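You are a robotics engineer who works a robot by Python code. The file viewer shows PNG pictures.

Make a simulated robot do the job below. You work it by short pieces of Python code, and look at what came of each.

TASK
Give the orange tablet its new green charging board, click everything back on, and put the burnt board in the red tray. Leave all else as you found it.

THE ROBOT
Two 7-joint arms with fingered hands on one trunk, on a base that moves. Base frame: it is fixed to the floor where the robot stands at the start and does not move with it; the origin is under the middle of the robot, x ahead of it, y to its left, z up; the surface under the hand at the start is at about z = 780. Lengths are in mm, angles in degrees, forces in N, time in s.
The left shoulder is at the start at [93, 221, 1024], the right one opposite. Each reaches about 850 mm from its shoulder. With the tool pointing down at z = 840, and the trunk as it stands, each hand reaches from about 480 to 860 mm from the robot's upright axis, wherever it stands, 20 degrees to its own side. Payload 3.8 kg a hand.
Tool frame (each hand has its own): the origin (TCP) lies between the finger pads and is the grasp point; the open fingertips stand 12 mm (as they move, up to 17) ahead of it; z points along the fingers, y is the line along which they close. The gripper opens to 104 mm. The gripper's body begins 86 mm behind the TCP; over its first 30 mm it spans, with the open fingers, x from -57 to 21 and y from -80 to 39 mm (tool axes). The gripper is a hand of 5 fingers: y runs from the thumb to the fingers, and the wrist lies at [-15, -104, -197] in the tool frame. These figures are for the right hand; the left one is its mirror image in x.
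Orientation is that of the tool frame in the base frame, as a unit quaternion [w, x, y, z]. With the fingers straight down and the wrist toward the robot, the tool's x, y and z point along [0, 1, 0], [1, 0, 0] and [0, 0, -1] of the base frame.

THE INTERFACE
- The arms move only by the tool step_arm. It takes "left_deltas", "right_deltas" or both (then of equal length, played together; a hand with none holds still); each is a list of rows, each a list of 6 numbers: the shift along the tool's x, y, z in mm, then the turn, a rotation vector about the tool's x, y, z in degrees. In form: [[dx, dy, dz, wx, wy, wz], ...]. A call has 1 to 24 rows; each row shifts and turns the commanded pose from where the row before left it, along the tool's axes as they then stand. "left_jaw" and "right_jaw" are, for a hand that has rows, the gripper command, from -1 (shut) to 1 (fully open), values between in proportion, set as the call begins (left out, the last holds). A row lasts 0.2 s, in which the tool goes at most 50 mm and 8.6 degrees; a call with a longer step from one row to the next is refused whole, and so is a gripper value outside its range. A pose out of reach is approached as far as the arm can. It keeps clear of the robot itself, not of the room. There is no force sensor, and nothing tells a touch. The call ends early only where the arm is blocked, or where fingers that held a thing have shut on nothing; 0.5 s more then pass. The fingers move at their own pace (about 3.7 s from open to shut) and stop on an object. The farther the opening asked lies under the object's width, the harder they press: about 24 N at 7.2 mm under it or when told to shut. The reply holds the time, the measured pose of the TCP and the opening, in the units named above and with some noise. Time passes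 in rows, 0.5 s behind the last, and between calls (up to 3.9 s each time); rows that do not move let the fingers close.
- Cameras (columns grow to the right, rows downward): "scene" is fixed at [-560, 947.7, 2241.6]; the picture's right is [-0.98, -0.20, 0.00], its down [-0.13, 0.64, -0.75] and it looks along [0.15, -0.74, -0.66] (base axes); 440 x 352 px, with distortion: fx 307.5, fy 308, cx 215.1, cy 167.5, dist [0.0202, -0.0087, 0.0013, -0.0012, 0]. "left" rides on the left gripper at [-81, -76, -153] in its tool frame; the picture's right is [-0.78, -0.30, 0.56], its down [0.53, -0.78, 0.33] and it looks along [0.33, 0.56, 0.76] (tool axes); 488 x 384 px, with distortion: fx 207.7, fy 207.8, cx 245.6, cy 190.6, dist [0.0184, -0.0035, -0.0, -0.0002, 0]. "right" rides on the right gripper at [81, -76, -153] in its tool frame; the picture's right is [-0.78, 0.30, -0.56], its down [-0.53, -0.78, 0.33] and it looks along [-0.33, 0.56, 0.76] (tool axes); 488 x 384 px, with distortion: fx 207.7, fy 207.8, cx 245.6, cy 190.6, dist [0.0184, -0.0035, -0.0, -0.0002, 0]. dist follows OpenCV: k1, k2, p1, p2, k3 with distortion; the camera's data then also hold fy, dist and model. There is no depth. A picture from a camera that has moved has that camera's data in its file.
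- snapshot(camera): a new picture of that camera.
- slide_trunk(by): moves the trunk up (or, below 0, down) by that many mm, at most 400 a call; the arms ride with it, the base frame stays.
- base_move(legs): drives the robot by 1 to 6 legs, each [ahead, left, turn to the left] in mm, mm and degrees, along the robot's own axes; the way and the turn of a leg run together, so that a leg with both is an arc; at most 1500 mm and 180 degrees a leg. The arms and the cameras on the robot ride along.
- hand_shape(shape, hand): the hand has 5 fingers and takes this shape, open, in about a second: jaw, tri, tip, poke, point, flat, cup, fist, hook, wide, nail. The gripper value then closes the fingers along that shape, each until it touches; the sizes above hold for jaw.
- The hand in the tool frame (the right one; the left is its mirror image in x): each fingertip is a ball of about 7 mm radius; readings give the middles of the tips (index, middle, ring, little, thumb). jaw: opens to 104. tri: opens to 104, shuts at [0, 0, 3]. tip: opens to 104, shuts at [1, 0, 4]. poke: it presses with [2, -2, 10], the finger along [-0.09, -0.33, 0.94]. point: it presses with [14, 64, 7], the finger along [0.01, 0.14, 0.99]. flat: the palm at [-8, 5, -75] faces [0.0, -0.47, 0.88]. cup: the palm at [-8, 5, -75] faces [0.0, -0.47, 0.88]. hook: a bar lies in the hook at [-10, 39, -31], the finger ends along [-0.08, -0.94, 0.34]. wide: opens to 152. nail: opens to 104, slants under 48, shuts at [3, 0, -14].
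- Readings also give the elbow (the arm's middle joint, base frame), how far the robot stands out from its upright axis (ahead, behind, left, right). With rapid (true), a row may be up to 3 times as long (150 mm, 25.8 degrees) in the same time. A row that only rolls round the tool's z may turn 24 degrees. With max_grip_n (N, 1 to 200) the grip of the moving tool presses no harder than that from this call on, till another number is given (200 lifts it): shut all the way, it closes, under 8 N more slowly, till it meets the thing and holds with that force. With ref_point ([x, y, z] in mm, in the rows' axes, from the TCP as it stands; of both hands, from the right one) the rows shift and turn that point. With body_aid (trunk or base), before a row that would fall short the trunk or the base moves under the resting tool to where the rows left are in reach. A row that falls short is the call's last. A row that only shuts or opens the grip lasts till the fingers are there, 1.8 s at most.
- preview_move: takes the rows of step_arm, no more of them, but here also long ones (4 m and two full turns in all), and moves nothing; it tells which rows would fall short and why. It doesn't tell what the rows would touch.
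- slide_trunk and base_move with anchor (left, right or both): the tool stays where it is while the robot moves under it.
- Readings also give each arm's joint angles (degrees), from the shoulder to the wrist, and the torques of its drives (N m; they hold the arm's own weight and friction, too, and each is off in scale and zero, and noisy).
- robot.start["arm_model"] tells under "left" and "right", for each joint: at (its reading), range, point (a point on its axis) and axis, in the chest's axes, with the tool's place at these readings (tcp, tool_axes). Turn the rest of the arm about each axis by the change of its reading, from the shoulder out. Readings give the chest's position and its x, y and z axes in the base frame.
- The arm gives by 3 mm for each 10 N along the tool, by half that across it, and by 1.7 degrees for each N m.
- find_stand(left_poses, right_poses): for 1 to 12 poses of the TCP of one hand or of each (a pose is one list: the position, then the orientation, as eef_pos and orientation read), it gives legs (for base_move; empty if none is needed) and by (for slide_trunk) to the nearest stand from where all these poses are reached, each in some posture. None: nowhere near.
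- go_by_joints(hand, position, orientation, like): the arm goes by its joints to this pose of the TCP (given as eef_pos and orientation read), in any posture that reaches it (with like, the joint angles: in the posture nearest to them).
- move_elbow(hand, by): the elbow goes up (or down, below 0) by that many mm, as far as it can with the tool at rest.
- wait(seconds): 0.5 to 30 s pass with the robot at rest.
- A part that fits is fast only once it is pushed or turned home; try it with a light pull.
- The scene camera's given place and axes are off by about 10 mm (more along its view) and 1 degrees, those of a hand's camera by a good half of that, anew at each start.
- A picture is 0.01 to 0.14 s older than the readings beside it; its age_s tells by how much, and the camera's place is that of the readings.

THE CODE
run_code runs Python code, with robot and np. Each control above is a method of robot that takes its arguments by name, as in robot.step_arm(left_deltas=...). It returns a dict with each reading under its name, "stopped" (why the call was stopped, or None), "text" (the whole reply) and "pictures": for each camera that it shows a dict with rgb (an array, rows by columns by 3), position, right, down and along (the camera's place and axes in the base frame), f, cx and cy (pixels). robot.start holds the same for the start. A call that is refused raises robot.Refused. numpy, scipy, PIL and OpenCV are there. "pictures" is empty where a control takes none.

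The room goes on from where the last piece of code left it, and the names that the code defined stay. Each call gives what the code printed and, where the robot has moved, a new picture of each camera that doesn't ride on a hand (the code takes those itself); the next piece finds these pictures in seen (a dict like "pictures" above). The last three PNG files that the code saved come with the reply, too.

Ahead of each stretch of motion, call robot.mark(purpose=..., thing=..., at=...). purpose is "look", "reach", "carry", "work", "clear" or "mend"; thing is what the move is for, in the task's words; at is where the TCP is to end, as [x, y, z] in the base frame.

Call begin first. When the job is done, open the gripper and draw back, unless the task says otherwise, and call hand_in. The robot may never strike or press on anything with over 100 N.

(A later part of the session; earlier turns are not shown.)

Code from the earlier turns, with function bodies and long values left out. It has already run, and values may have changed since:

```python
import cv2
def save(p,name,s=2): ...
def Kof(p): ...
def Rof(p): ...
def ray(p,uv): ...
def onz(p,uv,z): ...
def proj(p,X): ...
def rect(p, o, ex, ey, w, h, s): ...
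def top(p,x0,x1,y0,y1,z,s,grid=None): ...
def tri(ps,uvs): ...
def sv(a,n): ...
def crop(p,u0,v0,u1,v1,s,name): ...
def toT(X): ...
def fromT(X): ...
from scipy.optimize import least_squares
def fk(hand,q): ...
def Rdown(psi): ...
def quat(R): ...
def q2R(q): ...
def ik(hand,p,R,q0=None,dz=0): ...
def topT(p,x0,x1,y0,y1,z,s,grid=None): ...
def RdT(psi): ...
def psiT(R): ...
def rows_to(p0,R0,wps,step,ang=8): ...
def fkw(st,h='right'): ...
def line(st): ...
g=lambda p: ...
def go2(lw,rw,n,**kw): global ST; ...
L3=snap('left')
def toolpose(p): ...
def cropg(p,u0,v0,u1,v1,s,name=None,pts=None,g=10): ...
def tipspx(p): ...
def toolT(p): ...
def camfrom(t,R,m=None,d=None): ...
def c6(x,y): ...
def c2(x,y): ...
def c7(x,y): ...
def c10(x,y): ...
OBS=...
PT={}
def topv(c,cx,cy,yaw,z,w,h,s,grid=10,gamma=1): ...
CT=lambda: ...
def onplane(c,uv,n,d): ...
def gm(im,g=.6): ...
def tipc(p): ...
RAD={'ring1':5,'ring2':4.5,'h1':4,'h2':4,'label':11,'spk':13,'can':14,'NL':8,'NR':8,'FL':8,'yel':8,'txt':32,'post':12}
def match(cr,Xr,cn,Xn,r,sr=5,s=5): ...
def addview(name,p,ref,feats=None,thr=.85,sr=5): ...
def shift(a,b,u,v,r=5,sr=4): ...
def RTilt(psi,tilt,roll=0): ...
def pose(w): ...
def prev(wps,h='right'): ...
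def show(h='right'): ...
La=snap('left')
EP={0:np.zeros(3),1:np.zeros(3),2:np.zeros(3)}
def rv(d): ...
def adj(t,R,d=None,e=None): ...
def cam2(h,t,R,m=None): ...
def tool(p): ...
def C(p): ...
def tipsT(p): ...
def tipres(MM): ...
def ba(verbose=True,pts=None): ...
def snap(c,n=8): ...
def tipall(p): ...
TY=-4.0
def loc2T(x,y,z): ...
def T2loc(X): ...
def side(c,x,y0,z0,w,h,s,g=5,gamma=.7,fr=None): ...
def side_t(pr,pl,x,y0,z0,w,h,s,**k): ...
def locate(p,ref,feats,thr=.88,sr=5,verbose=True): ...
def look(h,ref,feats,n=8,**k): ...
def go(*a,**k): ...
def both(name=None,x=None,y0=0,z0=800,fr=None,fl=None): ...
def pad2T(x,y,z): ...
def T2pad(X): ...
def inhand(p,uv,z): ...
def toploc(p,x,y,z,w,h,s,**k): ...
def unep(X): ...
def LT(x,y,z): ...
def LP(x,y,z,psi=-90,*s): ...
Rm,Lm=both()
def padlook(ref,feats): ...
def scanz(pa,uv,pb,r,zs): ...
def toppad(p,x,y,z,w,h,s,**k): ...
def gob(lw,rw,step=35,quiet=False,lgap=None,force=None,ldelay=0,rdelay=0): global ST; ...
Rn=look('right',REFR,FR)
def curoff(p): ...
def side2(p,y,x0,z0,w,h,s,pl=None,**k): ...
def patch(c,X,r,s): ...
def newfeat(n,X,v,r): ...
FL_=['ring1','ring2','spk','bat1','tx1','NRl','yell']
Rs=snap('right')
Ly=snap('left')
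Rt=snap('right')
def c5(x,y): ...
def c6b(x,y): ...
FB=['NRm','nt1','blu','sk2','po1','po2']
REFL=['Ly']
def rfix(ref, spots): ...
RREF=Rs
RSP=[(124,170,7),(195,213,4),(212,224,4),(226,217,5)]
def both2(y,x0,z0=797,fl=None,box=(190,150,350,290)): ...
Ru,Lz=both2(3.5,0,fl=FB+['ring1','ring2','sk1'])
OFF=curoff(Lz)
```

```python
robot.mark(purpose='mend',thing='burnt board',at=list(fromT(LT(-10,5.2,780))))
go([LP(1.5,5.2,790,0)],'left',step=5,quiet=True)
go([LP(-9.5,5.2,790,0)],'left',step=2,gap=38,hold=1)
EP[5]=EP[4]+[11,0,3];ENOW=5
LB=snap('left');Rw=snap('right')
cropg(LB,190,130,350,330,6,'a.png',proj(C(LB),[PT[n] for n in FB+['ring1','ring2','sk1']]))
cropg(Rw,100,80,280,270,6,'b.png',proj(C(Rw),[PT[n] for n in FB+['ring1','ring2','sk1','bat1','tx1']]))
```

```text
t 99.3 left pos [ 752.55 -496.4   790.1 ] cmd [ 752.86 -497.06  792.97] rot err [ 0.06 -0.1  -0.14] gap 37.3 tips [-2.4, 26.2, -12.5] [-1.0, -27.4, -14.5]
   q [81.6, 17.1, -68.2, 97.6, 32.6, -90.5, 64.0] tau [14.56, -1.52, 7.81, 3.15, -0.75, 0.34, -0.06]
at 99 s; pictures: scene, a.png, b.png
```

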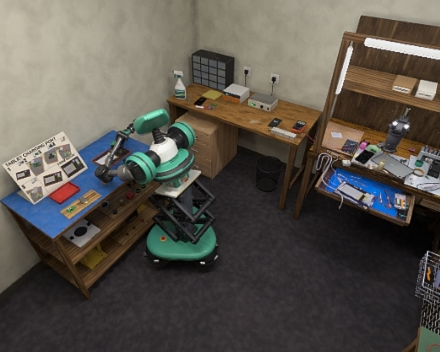

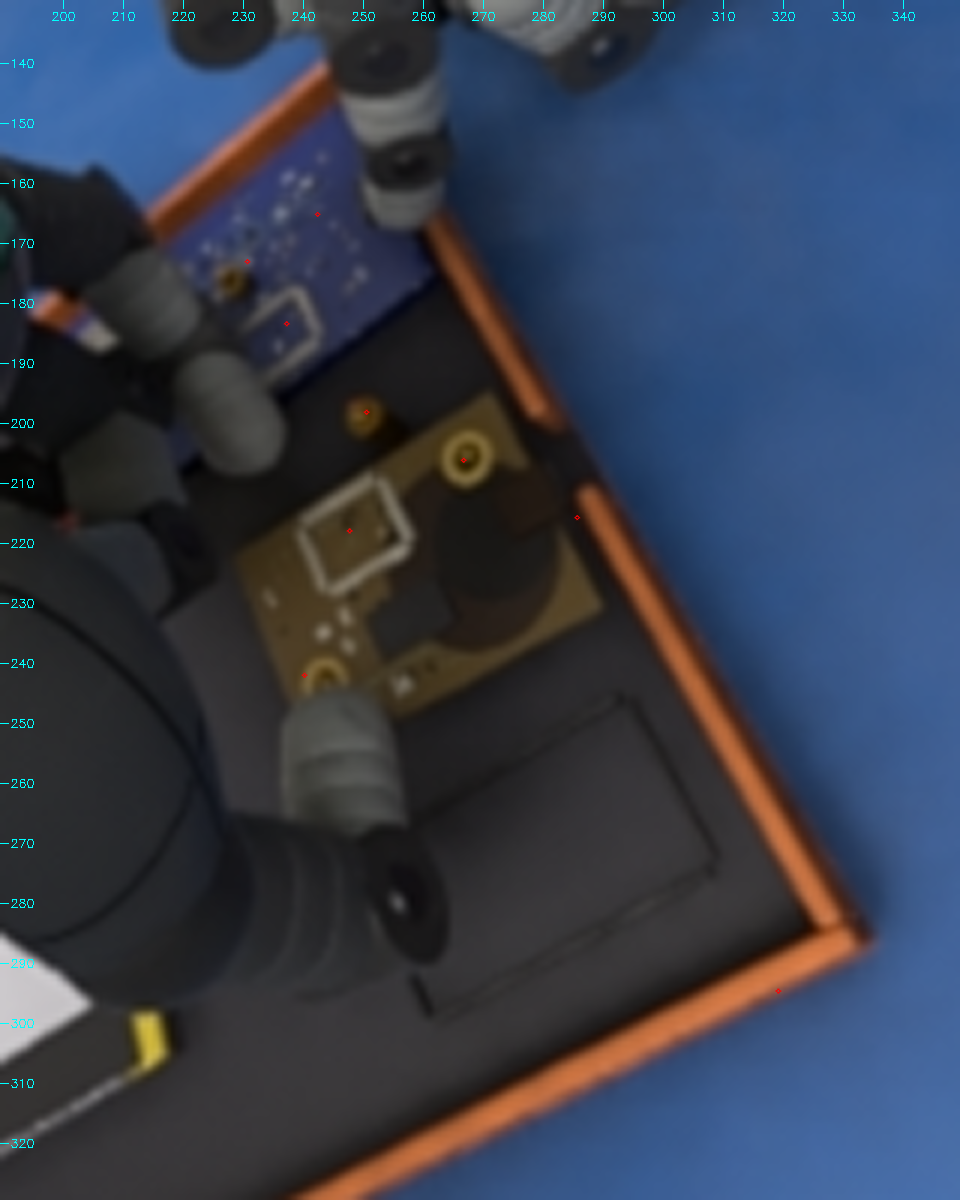

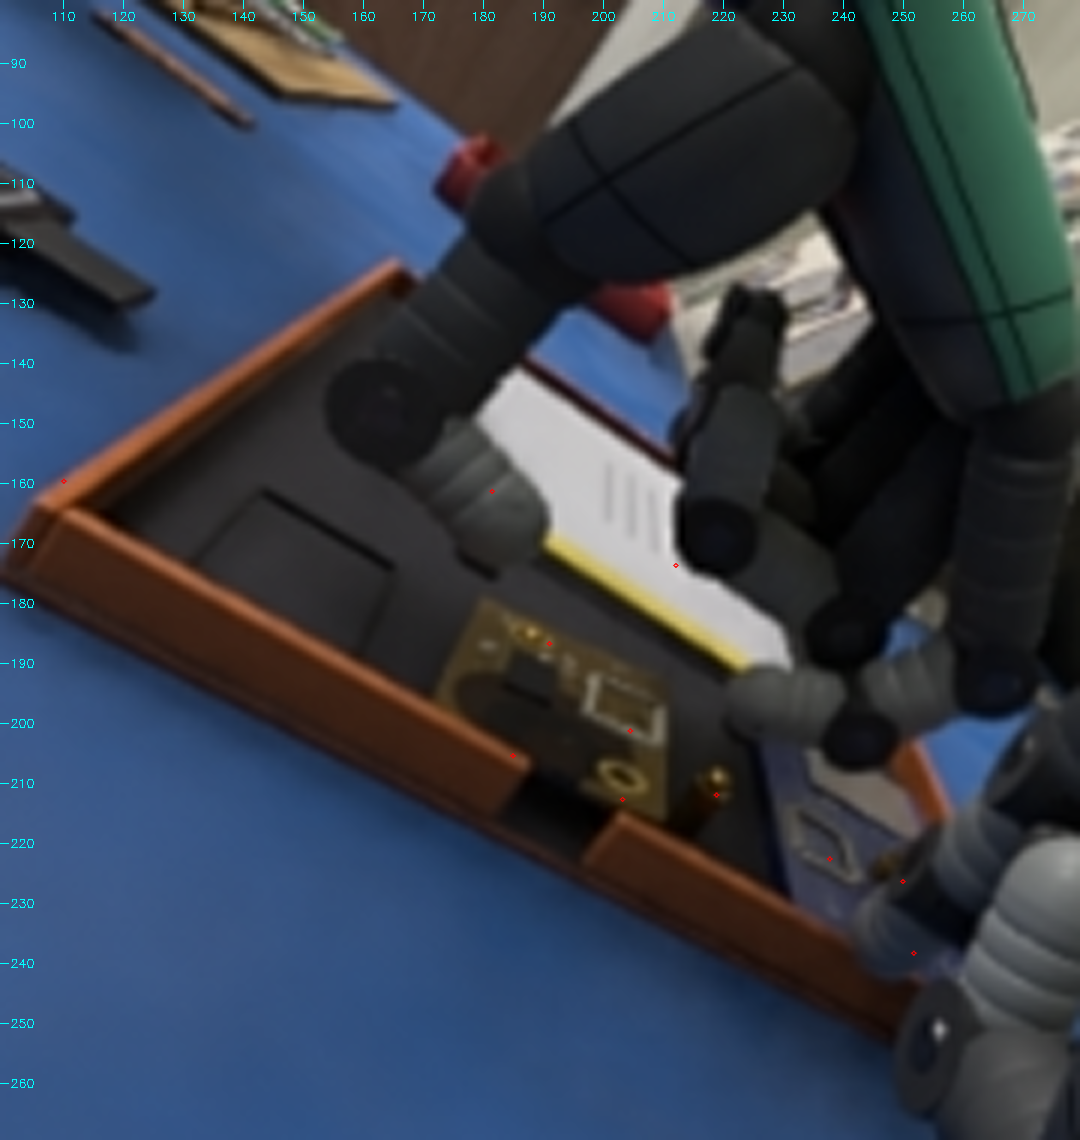

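```python
def fitep(views,e0):
    def f(e): return np.concatenate([(proj(cam2(p['cam'],*adj(*toolT(p),p.get('d'),e)),[PT[n] for n in o])-np.array(list(o.values()))).ravel() for p,o in views])
    s=least_squares(f,e0);print(s.x,s.fun);return s.x
def c6c(x,y): return (190+(x+.5)/6-.5,130+(y+.5)/6-.5)
EP[5]=fitep([(LB,{'po1':c6c(363,414),'po2':c6c(231,279),'NRm':c6c(838,932)})],EP[5])
Lz['ep']=4;addview('Lz',Lz,['Ly'],['NRm','nt1','blu','po1','po2','ring1','ring2','sk1'],.8)
addview('LB',LB,['Lz'],['NRm','nt1','blu','po1','po2'],.8)
for n,X,r_ in[('NRr',loc2T(-68.8,-33.8,790.7),8),('nt1r',loc2T(-5,-36,790.7),np.array([5.,5])),('po1r',loc2T(25.3,-7.8,791.3),np.array([4.5,8]))]: newfeat(n,X,'Rs',r_)
addview('Rw',Rw,['Rs'],['NRr','nt1r','po1r','tx1'],.7)
PRI={n:PT[n][2] for n in['NRr','nt1r','po1r','NRm','nt1','blu','po1','po2','NRl','yell']}
Rw['d']=Rs['d'].copy();Rw['st']=Rs['st']
EP[5]=fitep([(LB,{n:OBS[n]['LB'] for n in OBS if 'LB' in OBS[n]}),(Rw,{n:OBS[n]['Rw'] for n in OBS if 'Rw' in OBS[n]})],EP[5])
locate(LB,['Lz'],FB,thr=.8)
for n in['ring2','sk1','ring1']:
    u1,q1=match(C(Lz),PT[n],C(LB),PT[n],RAD[n],6);u2,q2=match(C(Rs),PT[n],C(Rw),PT[n],RAD[n],12)
    if u1 is not None and u2 is not None: X,e=tri([C(LB),C(Rw)],[u1,u2]);print(n,T2loc(X)-T2loc(PT[n]),e,q1,q2)
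print(T2loc(tipsT(Rw)));show('right')
sv(np.vstack([side2(p_,-20,5,792,96,40,10) for p_ in(Rs,Rw)]),'a.png')
sv(np.hstack([toploc(p_,5,0,787.3,80,70,8,grid=5,gamma=.7) for p_ in(Lz,LB)]),'b.png')
```

```text
[10.15  1.   -3.26] [ 0.06 -0.38 -0.28  0.1   0.06  0.16]
Lz NRm 0.99 [-0.1  0. ]; nt1 0.99 [ 0.1 -0.1]; blu 0.87 [ 0.1 -0.1]; po1 0.92 [-0.3 -0.6]; po2 0.82 [-0.2  0.2]; ring1 0.91 [-0.  0.]; ring2 0.92 [0.  0.2]; sk1 0.83 [0.3 0.1]
LB NRm 0.99 [-1.   0.4]; nt1 0.98 [-0.   0.4]; blu 0.94 [0.4 0.2]; po1 0.91 [-0.1  0. ]; po2 0.93 [0.2 0.4]
Rw NRr 0.95 [ 0.2 -1.1]; nt1r 0.96 [-1.  -1.4]; po1r 0.91 [-0.6 -0.9]; tx1 0.94 [-0.2 -0.2]
[10.09  0.93 -3.02] [ 0.1   0.   -0.07 -0.51  0.52  0.02 -0.04 -0.24 -0.25 -0.28  0.16 -0.18  0.47 -0.36  0.09 -0.52 -0.36 -0.54]
left loc ['NRm', 'nt1', 'blu', 'po1', 'po2'] rms 0.08 d [-0.19 -0.37  0.81 -0.   -0.05  0.03] 
    tcp [  2.22   9.73 790.91] tcp-cmd [10.04  1.61 -2.07] rot [-0.1   0.02 -2.85] tips [ 28.3    6.22 803.4  -25.19   9.94 805.41]
ring2 [-3.11 -0.94  3.27] [0.07287291056384768, 0.0728729105638804] 0.7842353582382202 0.7481490969657898
sk1 [-1.85 -0.85  2.62] [0.0986531985579004, 0.09865319855780816] 0.7956598997116089 0.7664270997047424
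ring1 [ 2.66  1.11 -0.92] [2.2467059452782907, 2.2467059452783618] 0.6476011276245117 0.5706232190132141
[[ 53.57 -33.99 796.75]
 [ 47.18 -68.61 826.8 ]]
t 99.3 right pos [ 803.53 -544.23  797.8 ] cmd [ 804.81 -543.77  794.47] rot err [-0.19 -0.31  0.1 ] gap 0.0 tips [1.8, 3.1, 4.0] [6.0, -3.9, -40.7]
   q [65.5, 28.2, -34.4, 61.7, 118.2, -75.2, -79.9] tau [11.2, 3.0, 2.25, 2.93, -0.42, 0.16, -0.21]
at 99 s; pictures: a.png, b.png
```

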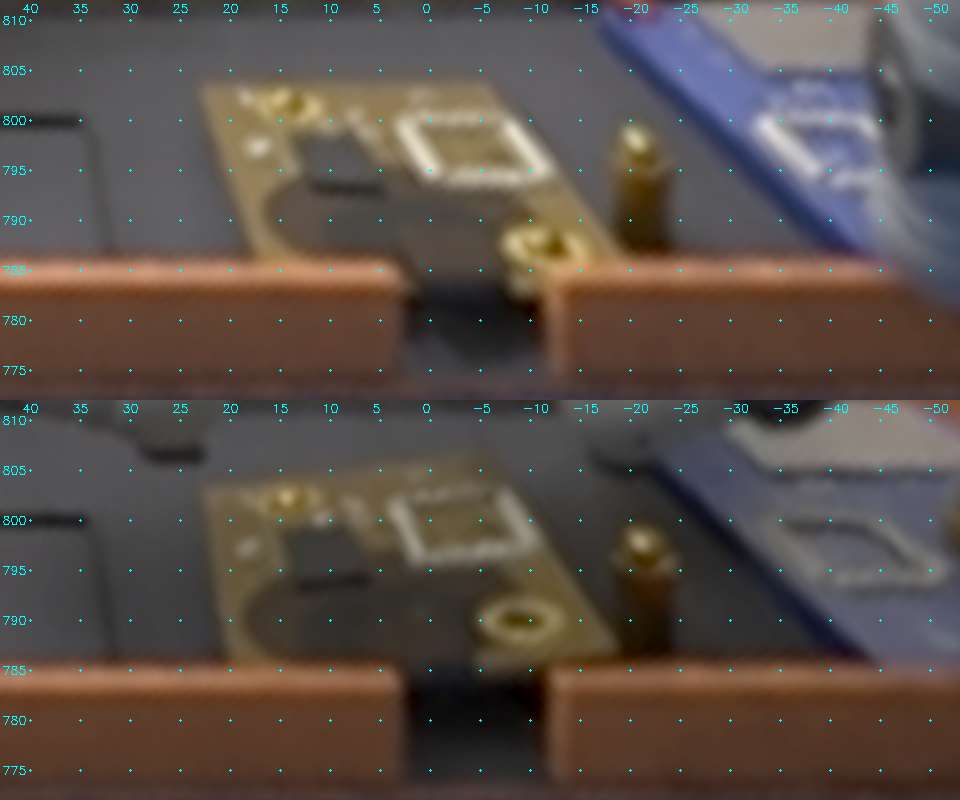

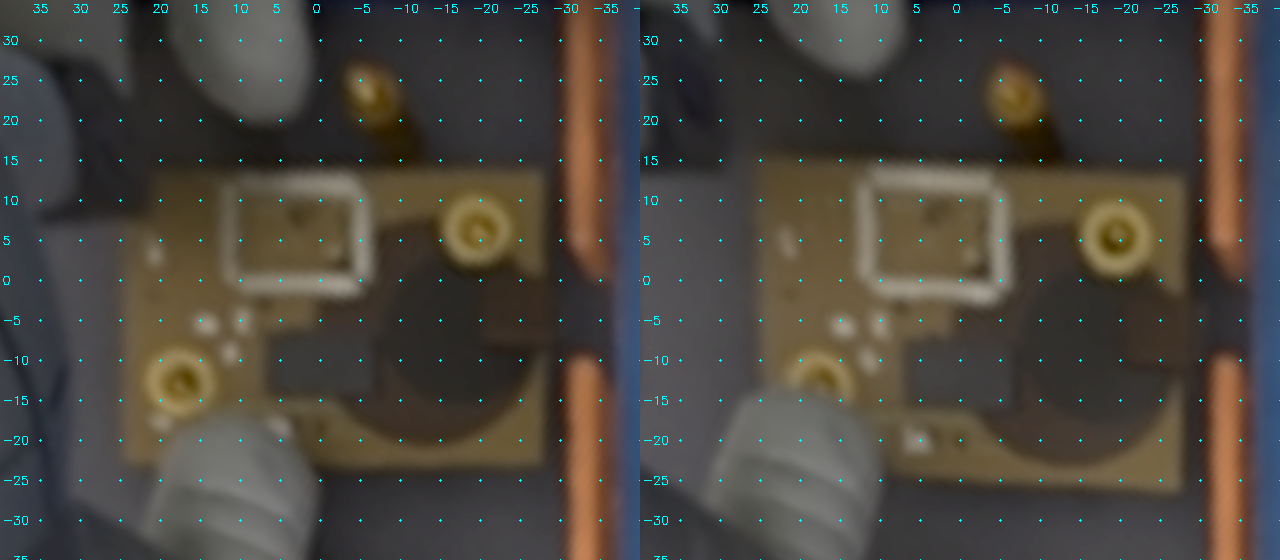

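```python
RREF=Rw;RSP=[(106,165,6),(184,208,4),(201,219,4),(217,212,5)]
OFF=curoff(LB);print(OFF)
def LM(x,y,z,psi=0,tilt=0,*s,pt=(-1.7,-.6,-14.2),roll=0):
    R=RTilt(TY+psi-EP[ENOW][2],tilt,roll);return (LT(x,y,z)-R@np.array(pt),R)+tuple(s)
go([LM(-1.6,5,799,-4.5,8,3),LM(-1.6,5,793.7,-4.5,8,2)],'left',ang=3)
REFL=['Lz','Ly']
Rx,LC=both2(5,0,fl=FB)
```

```text
[-0.5   0.29 -2.07]
t 101.0 left pos [ 751.24 -499.    781.2 ] cmd [ 751.68 -500.28  781.79] rot err [-0.13 -0.07  0.09] gap 37.6 tips [-2.4, 26.2, -12.5] [-0.8, -25.9, -14.8]
   q [79.1, 19.8, -71.5, 103.1, 23.7, -85.9, 66.9] tau [12.36, -1.34, 6.76, 2.9, -0.46, 0.27, -0.05]
left loc ['NRm', 'nt1', 'blu', 'po1', 'po2'] rms 0.14 d [ 0.14 -1.06 -0.39  0.07 -0.06 -0.04] 
    tcp [  1.31   6.42 780.81] tcp-cmd [10.07  1.59 -0.98] rot [-0.   -0.18 -3.16] tips [ 25.19   2.07 796.91 -26.41   7.87 791.77]
at 101 s; pictures: scene, a.png
```

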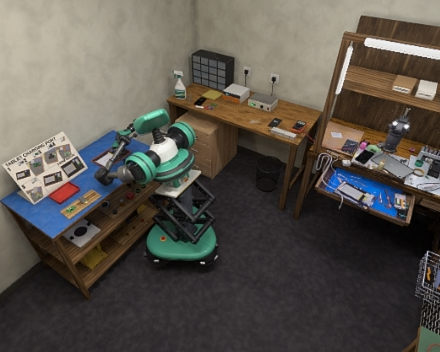

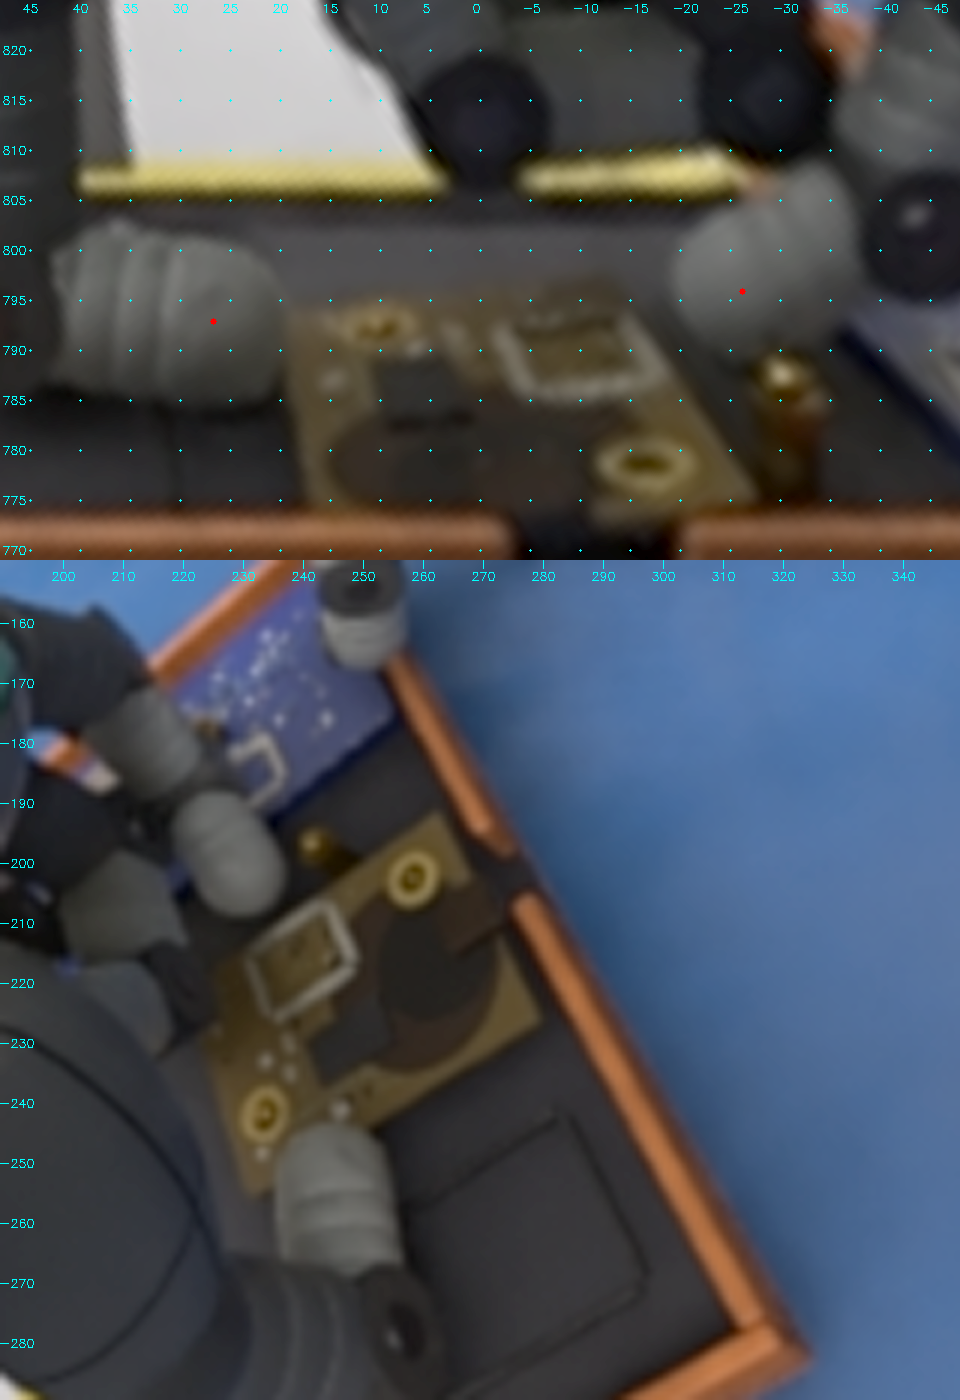

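```python
robot.mark(purpose='work',thing='burnt board',at=list(fromT(LM(-1.6,5,808,-4.5,8)[0])))
go([LM(-1.6,5,793.9,-4.5,8)],'left',gap=22,force=12)
Ry,LD=both2(5,0,fl=FB)
```

```text
t 102.3 left pos [ 751.23 -499.76  781.1 ] cmd [ 751.68 -500.28  781.99] rot err [-0.13 -0.07  0.09] gap 30.5 tips [-2.5, 21.8, -14.0] [-2.4, -24.4, -15.2]
   q [79.1, 19.8, -71.5, 103.1, 23.8, -86.0, 67.0] tau [12.57, -2.17, 6.23, 2.67, -0.44, 0.38, -0.08]
left loc ['NRm', 'nt1', 'blu', 'po1'] rms 0.15 d [-0.32 -0.65 -0.4   0.09 -0.03  0.03] 
    tcp [  0.84   6.07 780.7 ] tcp-cmd [ 9.58  1.27 -1.29] rot [ 0.02 -0.15 -3.09] tips [ 20.18   2.   797.65 -25.57   5.77 792.29]
at 102 s; pictures: scene, a.png
```

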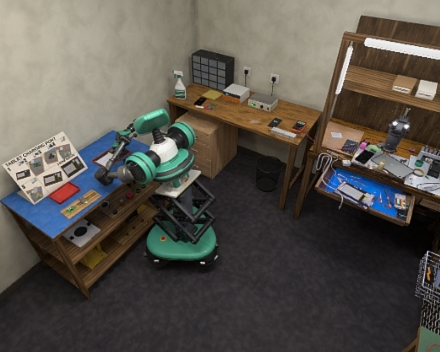

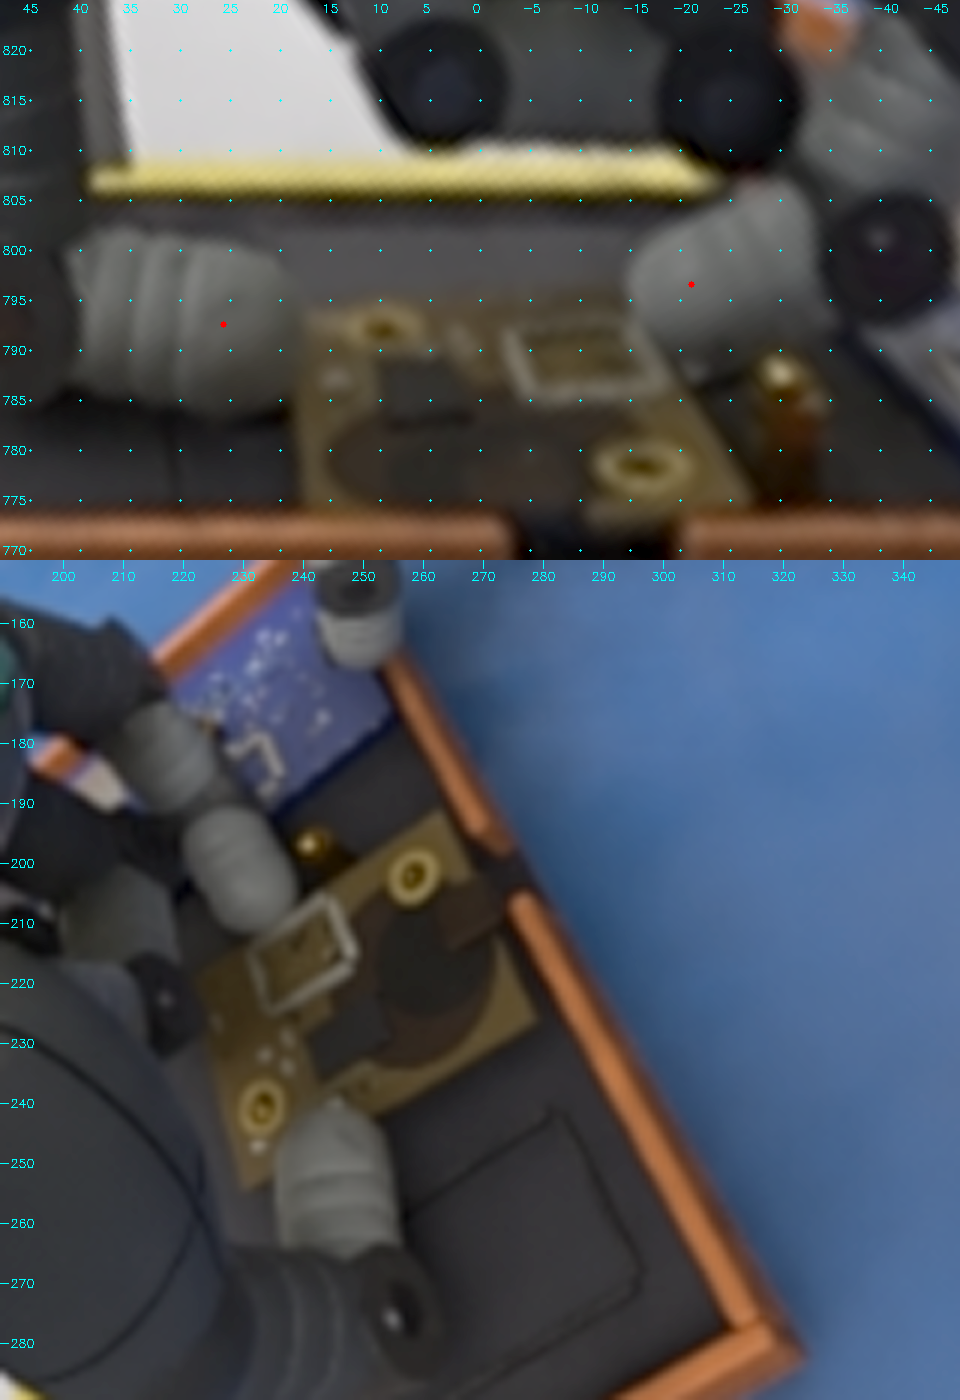

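```python
go([LM(-1.6,5,800,-4.5,8,2),LM(-1.6,5,812,-4.5,8,4)],'left')
Rz,LE=both2(5,0,fl=FB)
for p_,uv in[(La,[(513,232),(413,246),(473,405)]),(L3,[(463,151),(372,213),(484,283)])]: print(onz(C(p_),[c2(*a) for a in uv],803))
for a,b in zip([(510,231),(413,246),(472,405)],[(462,151),(372,213),(483,283)]): print(tri([C(La),C(L3)],[c2(*a),c2(*b)]))
sv(topv(C(La),730,10,0,803,260,200,3,grid=20),'b.png')
w=[LM(-10,30,840,-4.5,4),([690,-120,850],-10),([712,5,825],-10),([712,5,785],-10),([712,5,825],-10),([566,88,825],-3),([566,88,785],-3),([566,88,825],-3),([650,-250,840],-3),LM(0,5,830)]
prev(w,'left')
```

```text
t 104.3 left pos [ 752.88 -499.29  799.3 ] cmd [ 751.68 -500.28  800.09] rot err [-0.24  0.12  0.1 ] gap 29.7 tips [-2.1, 22.5, -13.5] [-1.8, -23.8, -13.9]
   q [81.2, 19.6, -70.8, 103.5, 25.7, -87.5, 66.6] tau [14.19, -2.38, 7.88, 2.89, -0.85, 0.5, -0.12]
right view shifted [[-0.38  0.38  1.  ]
 [-0.12  0.38  0.96]
 [-0.12  0.62  0.96]
 [ 0.62  0.5   0.74]]
left loc ['NRm', 'nt1', 'blu', 'po2'] rms 0.17 d [-0.57 -1.15 -0.02  0.01  0.04  0.06] 
    tcp [  2.24   6.05 799.28] tcp-cmd [10.98  1.16 -0.81] rot [ 0.12 -0.22 -3.05] tips [ 22.35   2.31 815.85 -23.37   6.25 809.64]
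[[663.79 -60.63 803.  ]
 [789.99 -62.87 803.  ]
 [653.59  92.36 803.  ]]
[[664.4  -54.81 803.  ]
 [783.36 -59.94 803.  ]
 [658.24 103.24 803.  ]]
(array([669.19, -64.37, 799.13]), [1.2495778898719023, 1.2495778898719068])
(array([784.01, -59.65, 804.93]), [1.9272314233112797, 1.9272314233114374])
(array([666.55,  89.68, 789.3 ]), [0.4358163524264312, 0.4358163524261754])
every row is in reach
at 104 s; pictures: scene, a.png, b.png
```

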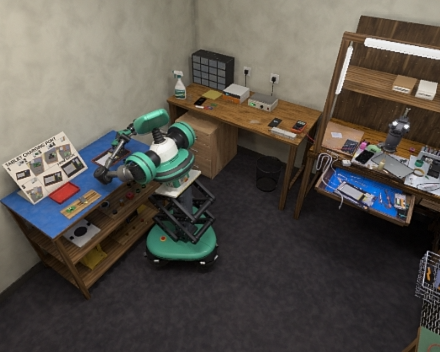

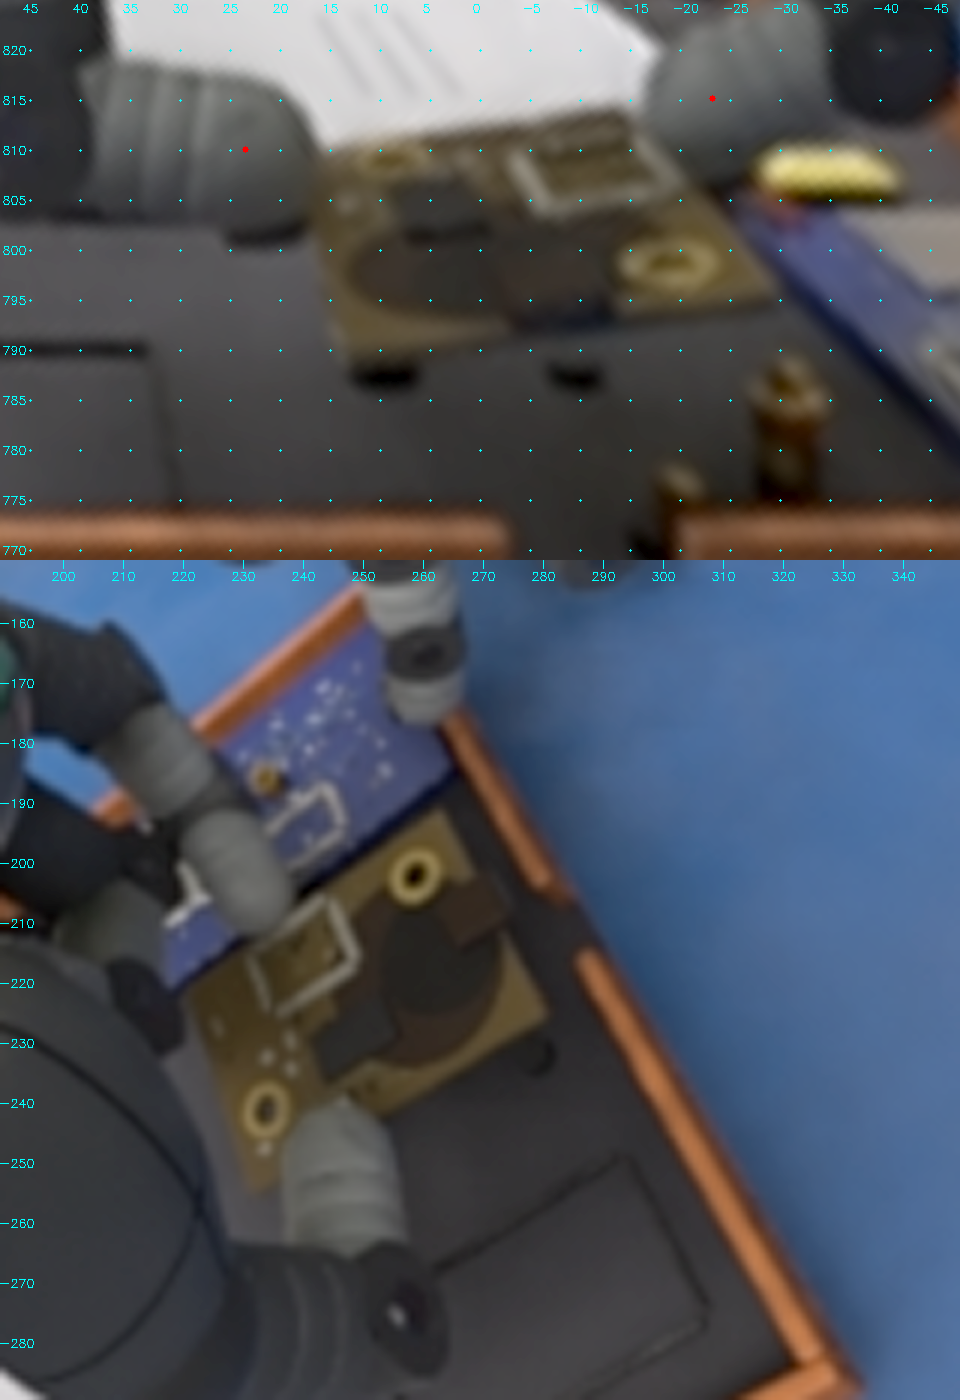

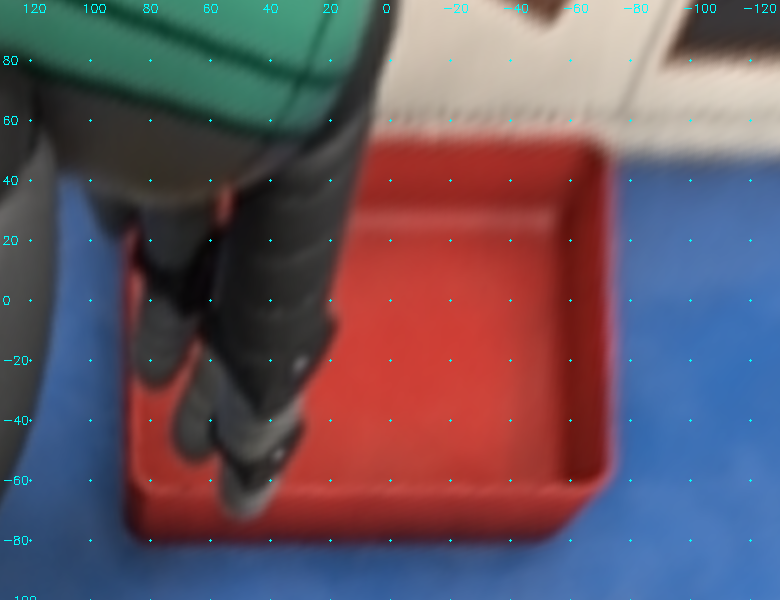

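```python
robot.mark(purpose='carry',thing='burnt board',at=list(fromT([720,15,778])))
go([LM(-8,25,838,-4.5,4,20),([705,-130,835],-45,40),([720,15,812],-55,32)],'left')
LF=snap('left');LF['ep']=2;RA=snap('right')
cropg(LF,100,80,400,384,3,'a.png',proj(C(LF),[[667,-62,803],[784,-62,803],[667,97,803],[784,97,803],[720,15,783]]))
print(tipsT(LF));cropg(RA,160,160,250,240,10,'b.png')
```

```text
t 108.7 left pos [718.33  15.04 811.9 ] cmd [720.  15. 812.] rot err [-0.13  0.1  -0.36] gap 29.8 tips [-1.5, 22.3, -13.8] [-2.5, -23.2, -15.3]
   q [70.1, 75.5, -45.5, 72.2, 112.1, -78.0, -64.2] tau [10.88, 7.24, 8.49, 1.43, 0.66, 0.32, -0.11]
[[729.97  -4.01 825.75]
 [702.82  32.52 827.14]]
at 109 s; pictures: scene, a.png, b.png
```

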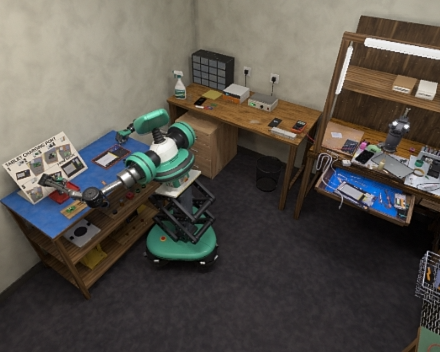

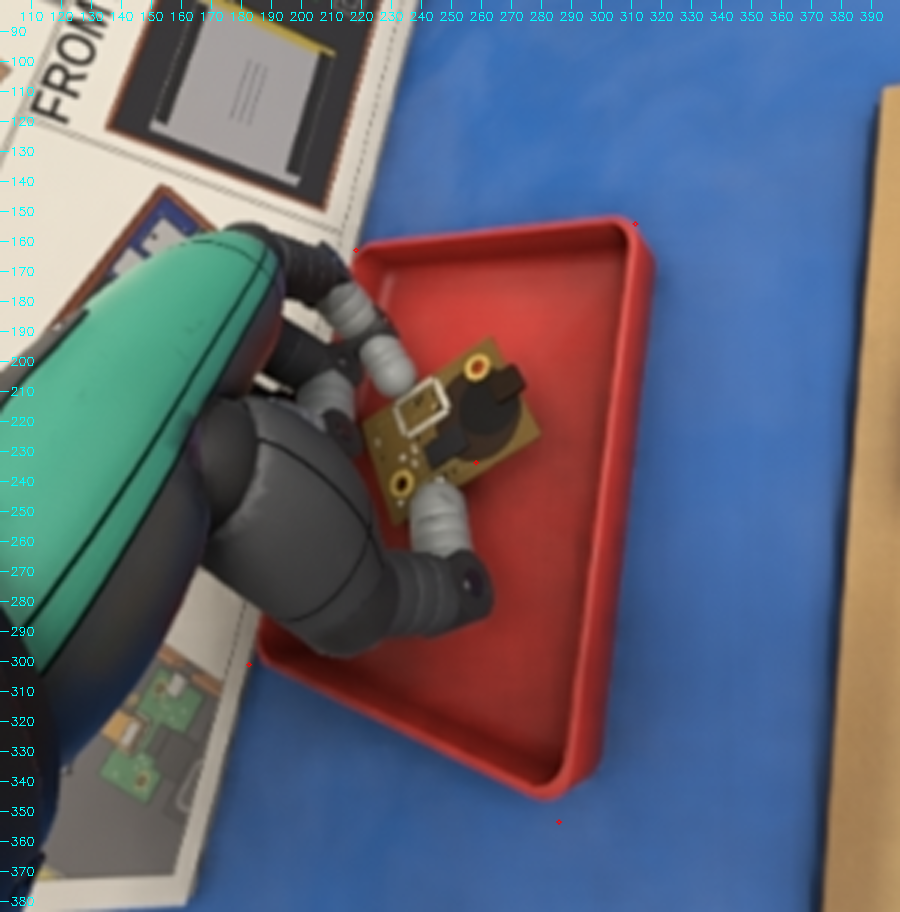

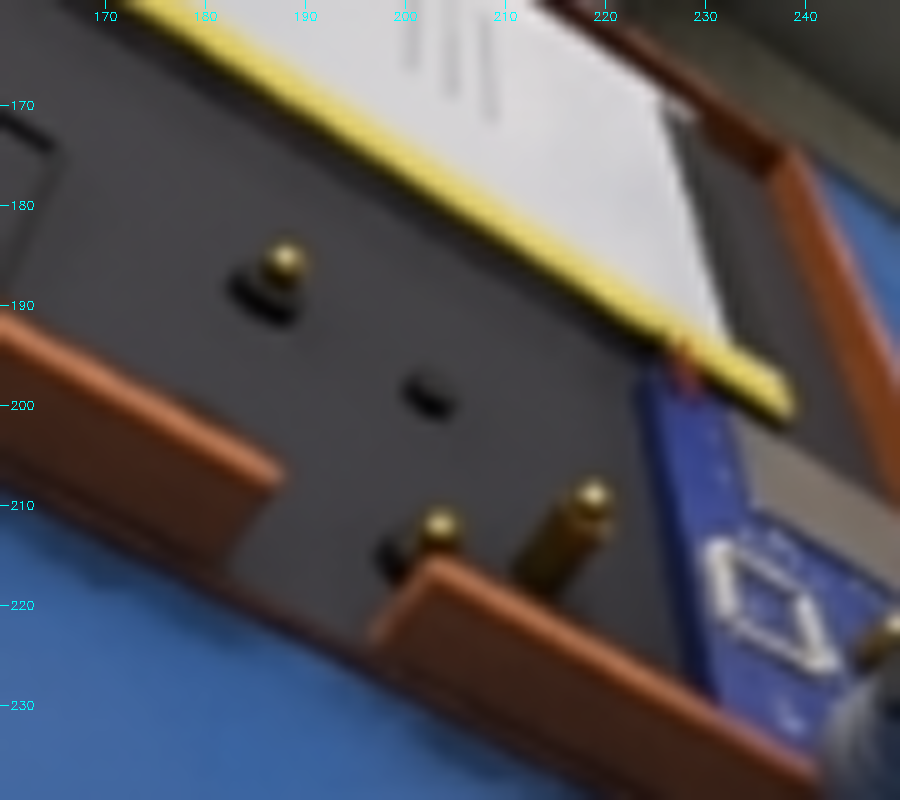

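```python
go([([719,15,785],-55,10),([719,15,778.5],-55,2.2)],'left')
LG=snap('left');LG['ep']=2;print(shift(LF,LG,258,202,6),shift(LF,LG,234,241,5))
cropg(LG,100,80,400,384,3,'a.png',proj(C(LG),[[667,-62,803],[784,-62,803],[667,97,803],[784,97,803]]))
```

```text
t 110.2 left pos [718.01  15.01 777.6 ] cmd [719.   15.  778.5] rot err [-0.13  0.1  -0.36] gap 29.9 tips [-1.5, 22.3, -13.8] [-2.5, -23.2, -15.3]
   q [66.2, 74.9, -46.0, 71.5, 113.0, -74.2, -66.8] tau [9.32, 8.6, 7.85, 1.84, 0.58, 0.3, -0.15]
(-0.375, -0.25, 0.99) (0.125, 0.0, 0.99)
at 110 s; pictures: scene, a.png
```

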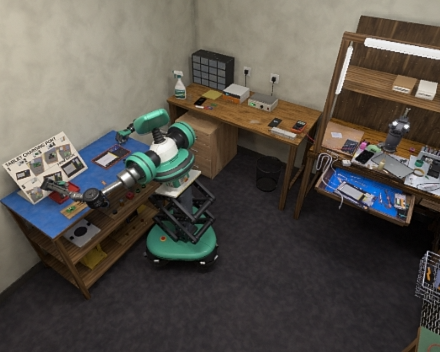

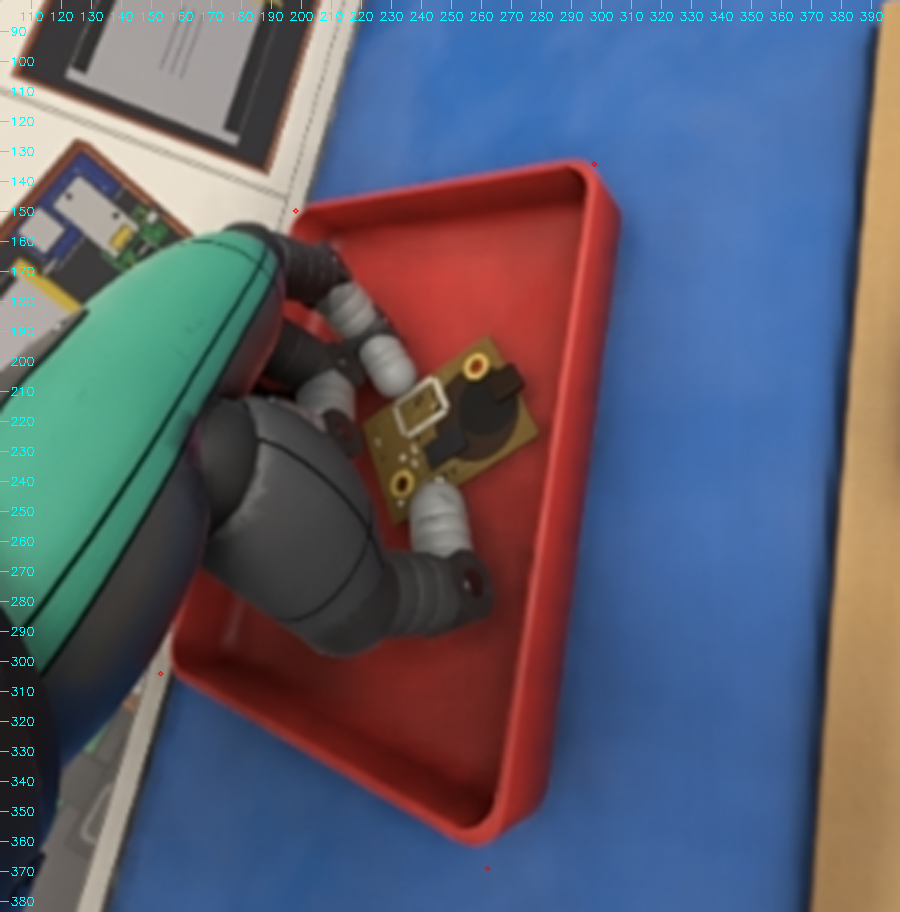

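```python
robot.mark(purpose='clear',thing='burnt board',at=list(fromT([719,15,815])))
go([([719,15,777.5],-55)],'left',quiet=True)
go([([719,15,777.5],-55)],'left',gap=39)
LH=snap('left');LH['ep']=2;print(shift(LG,LH,258,202,6),shift(LG,LH,234,241,5))
NB=np.array([565.3,90.1,0]);NY=-3.0
OFFP=np.array([-1.2,0,-.5])
def NM(z,*s,d=(0,0)):
    R=RTilt(NY,2.5);return (NB+[d[0],d[1],z]-OFFP-R@np.array([-1.9,-.6,-14.3]),R)+tuple(s)
robot.mark(purpose='reach',thing='new green charging board',at=list(fromT(NM(801.2)[0])))
go([([717,16,818],-55,15),([620,65,830],-22,28),NM(820,22)],'left')
LI=snap('left');LI['ep']=2
addview('LI',LI,['La'],['n1','n2','p2','p3','re2','re1'],.7)
cropg(LI,150,100,400,350,4,'a.png',[OBS[n]['LI'] for n in OBS if 'LI' in OBS[n]]);cropg(LH,150,120,330,300,4,'b.png')
```

```text
t 111.7 left pos [718.1   15.05 777.2 ] cmd [719.   15.  777.5] rot err [-0.24  0.09 -0.36] gap 38.6 tips [-1.2, 27.8, -14.5] [-2.2, -28.1, -15.1]
   q [66.1, 74.8, -46.0, 71.4, 113.1, -74.2, -67.0] tau [9.54, 7.87, 7.36, 1.53, 0.52, 0.31, -0.13]
(-0.5, 0.125, 1.0) (0.0, 0.125, 0.91)
t 114.3 left pos [569.55  94.88 803.8 ] cmd [567.82  91.93 806.24] rot err [-0.49  0.02 -0.18] gap 40.5 tips [-1.2, 27.8, -14.5] [-0.8, -28.3, -15.5]
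   q [59.4, 124.4, -69.1, 110.2, 132.5, -26.5, -35.0] tau [1.82, 9.08, 7.89, -1.8, 0.15, 0.59, -0.08]
LI n1 x(0.40); n2 0.92 [-1.2 -0.9]; p2 x(0.64); p3 x(0.00); re2 0.80 [ 0. -1.]; re1 0.90 [-0.7 -0.3]
at 114 s; pictures: scene, a.png, b.png
```

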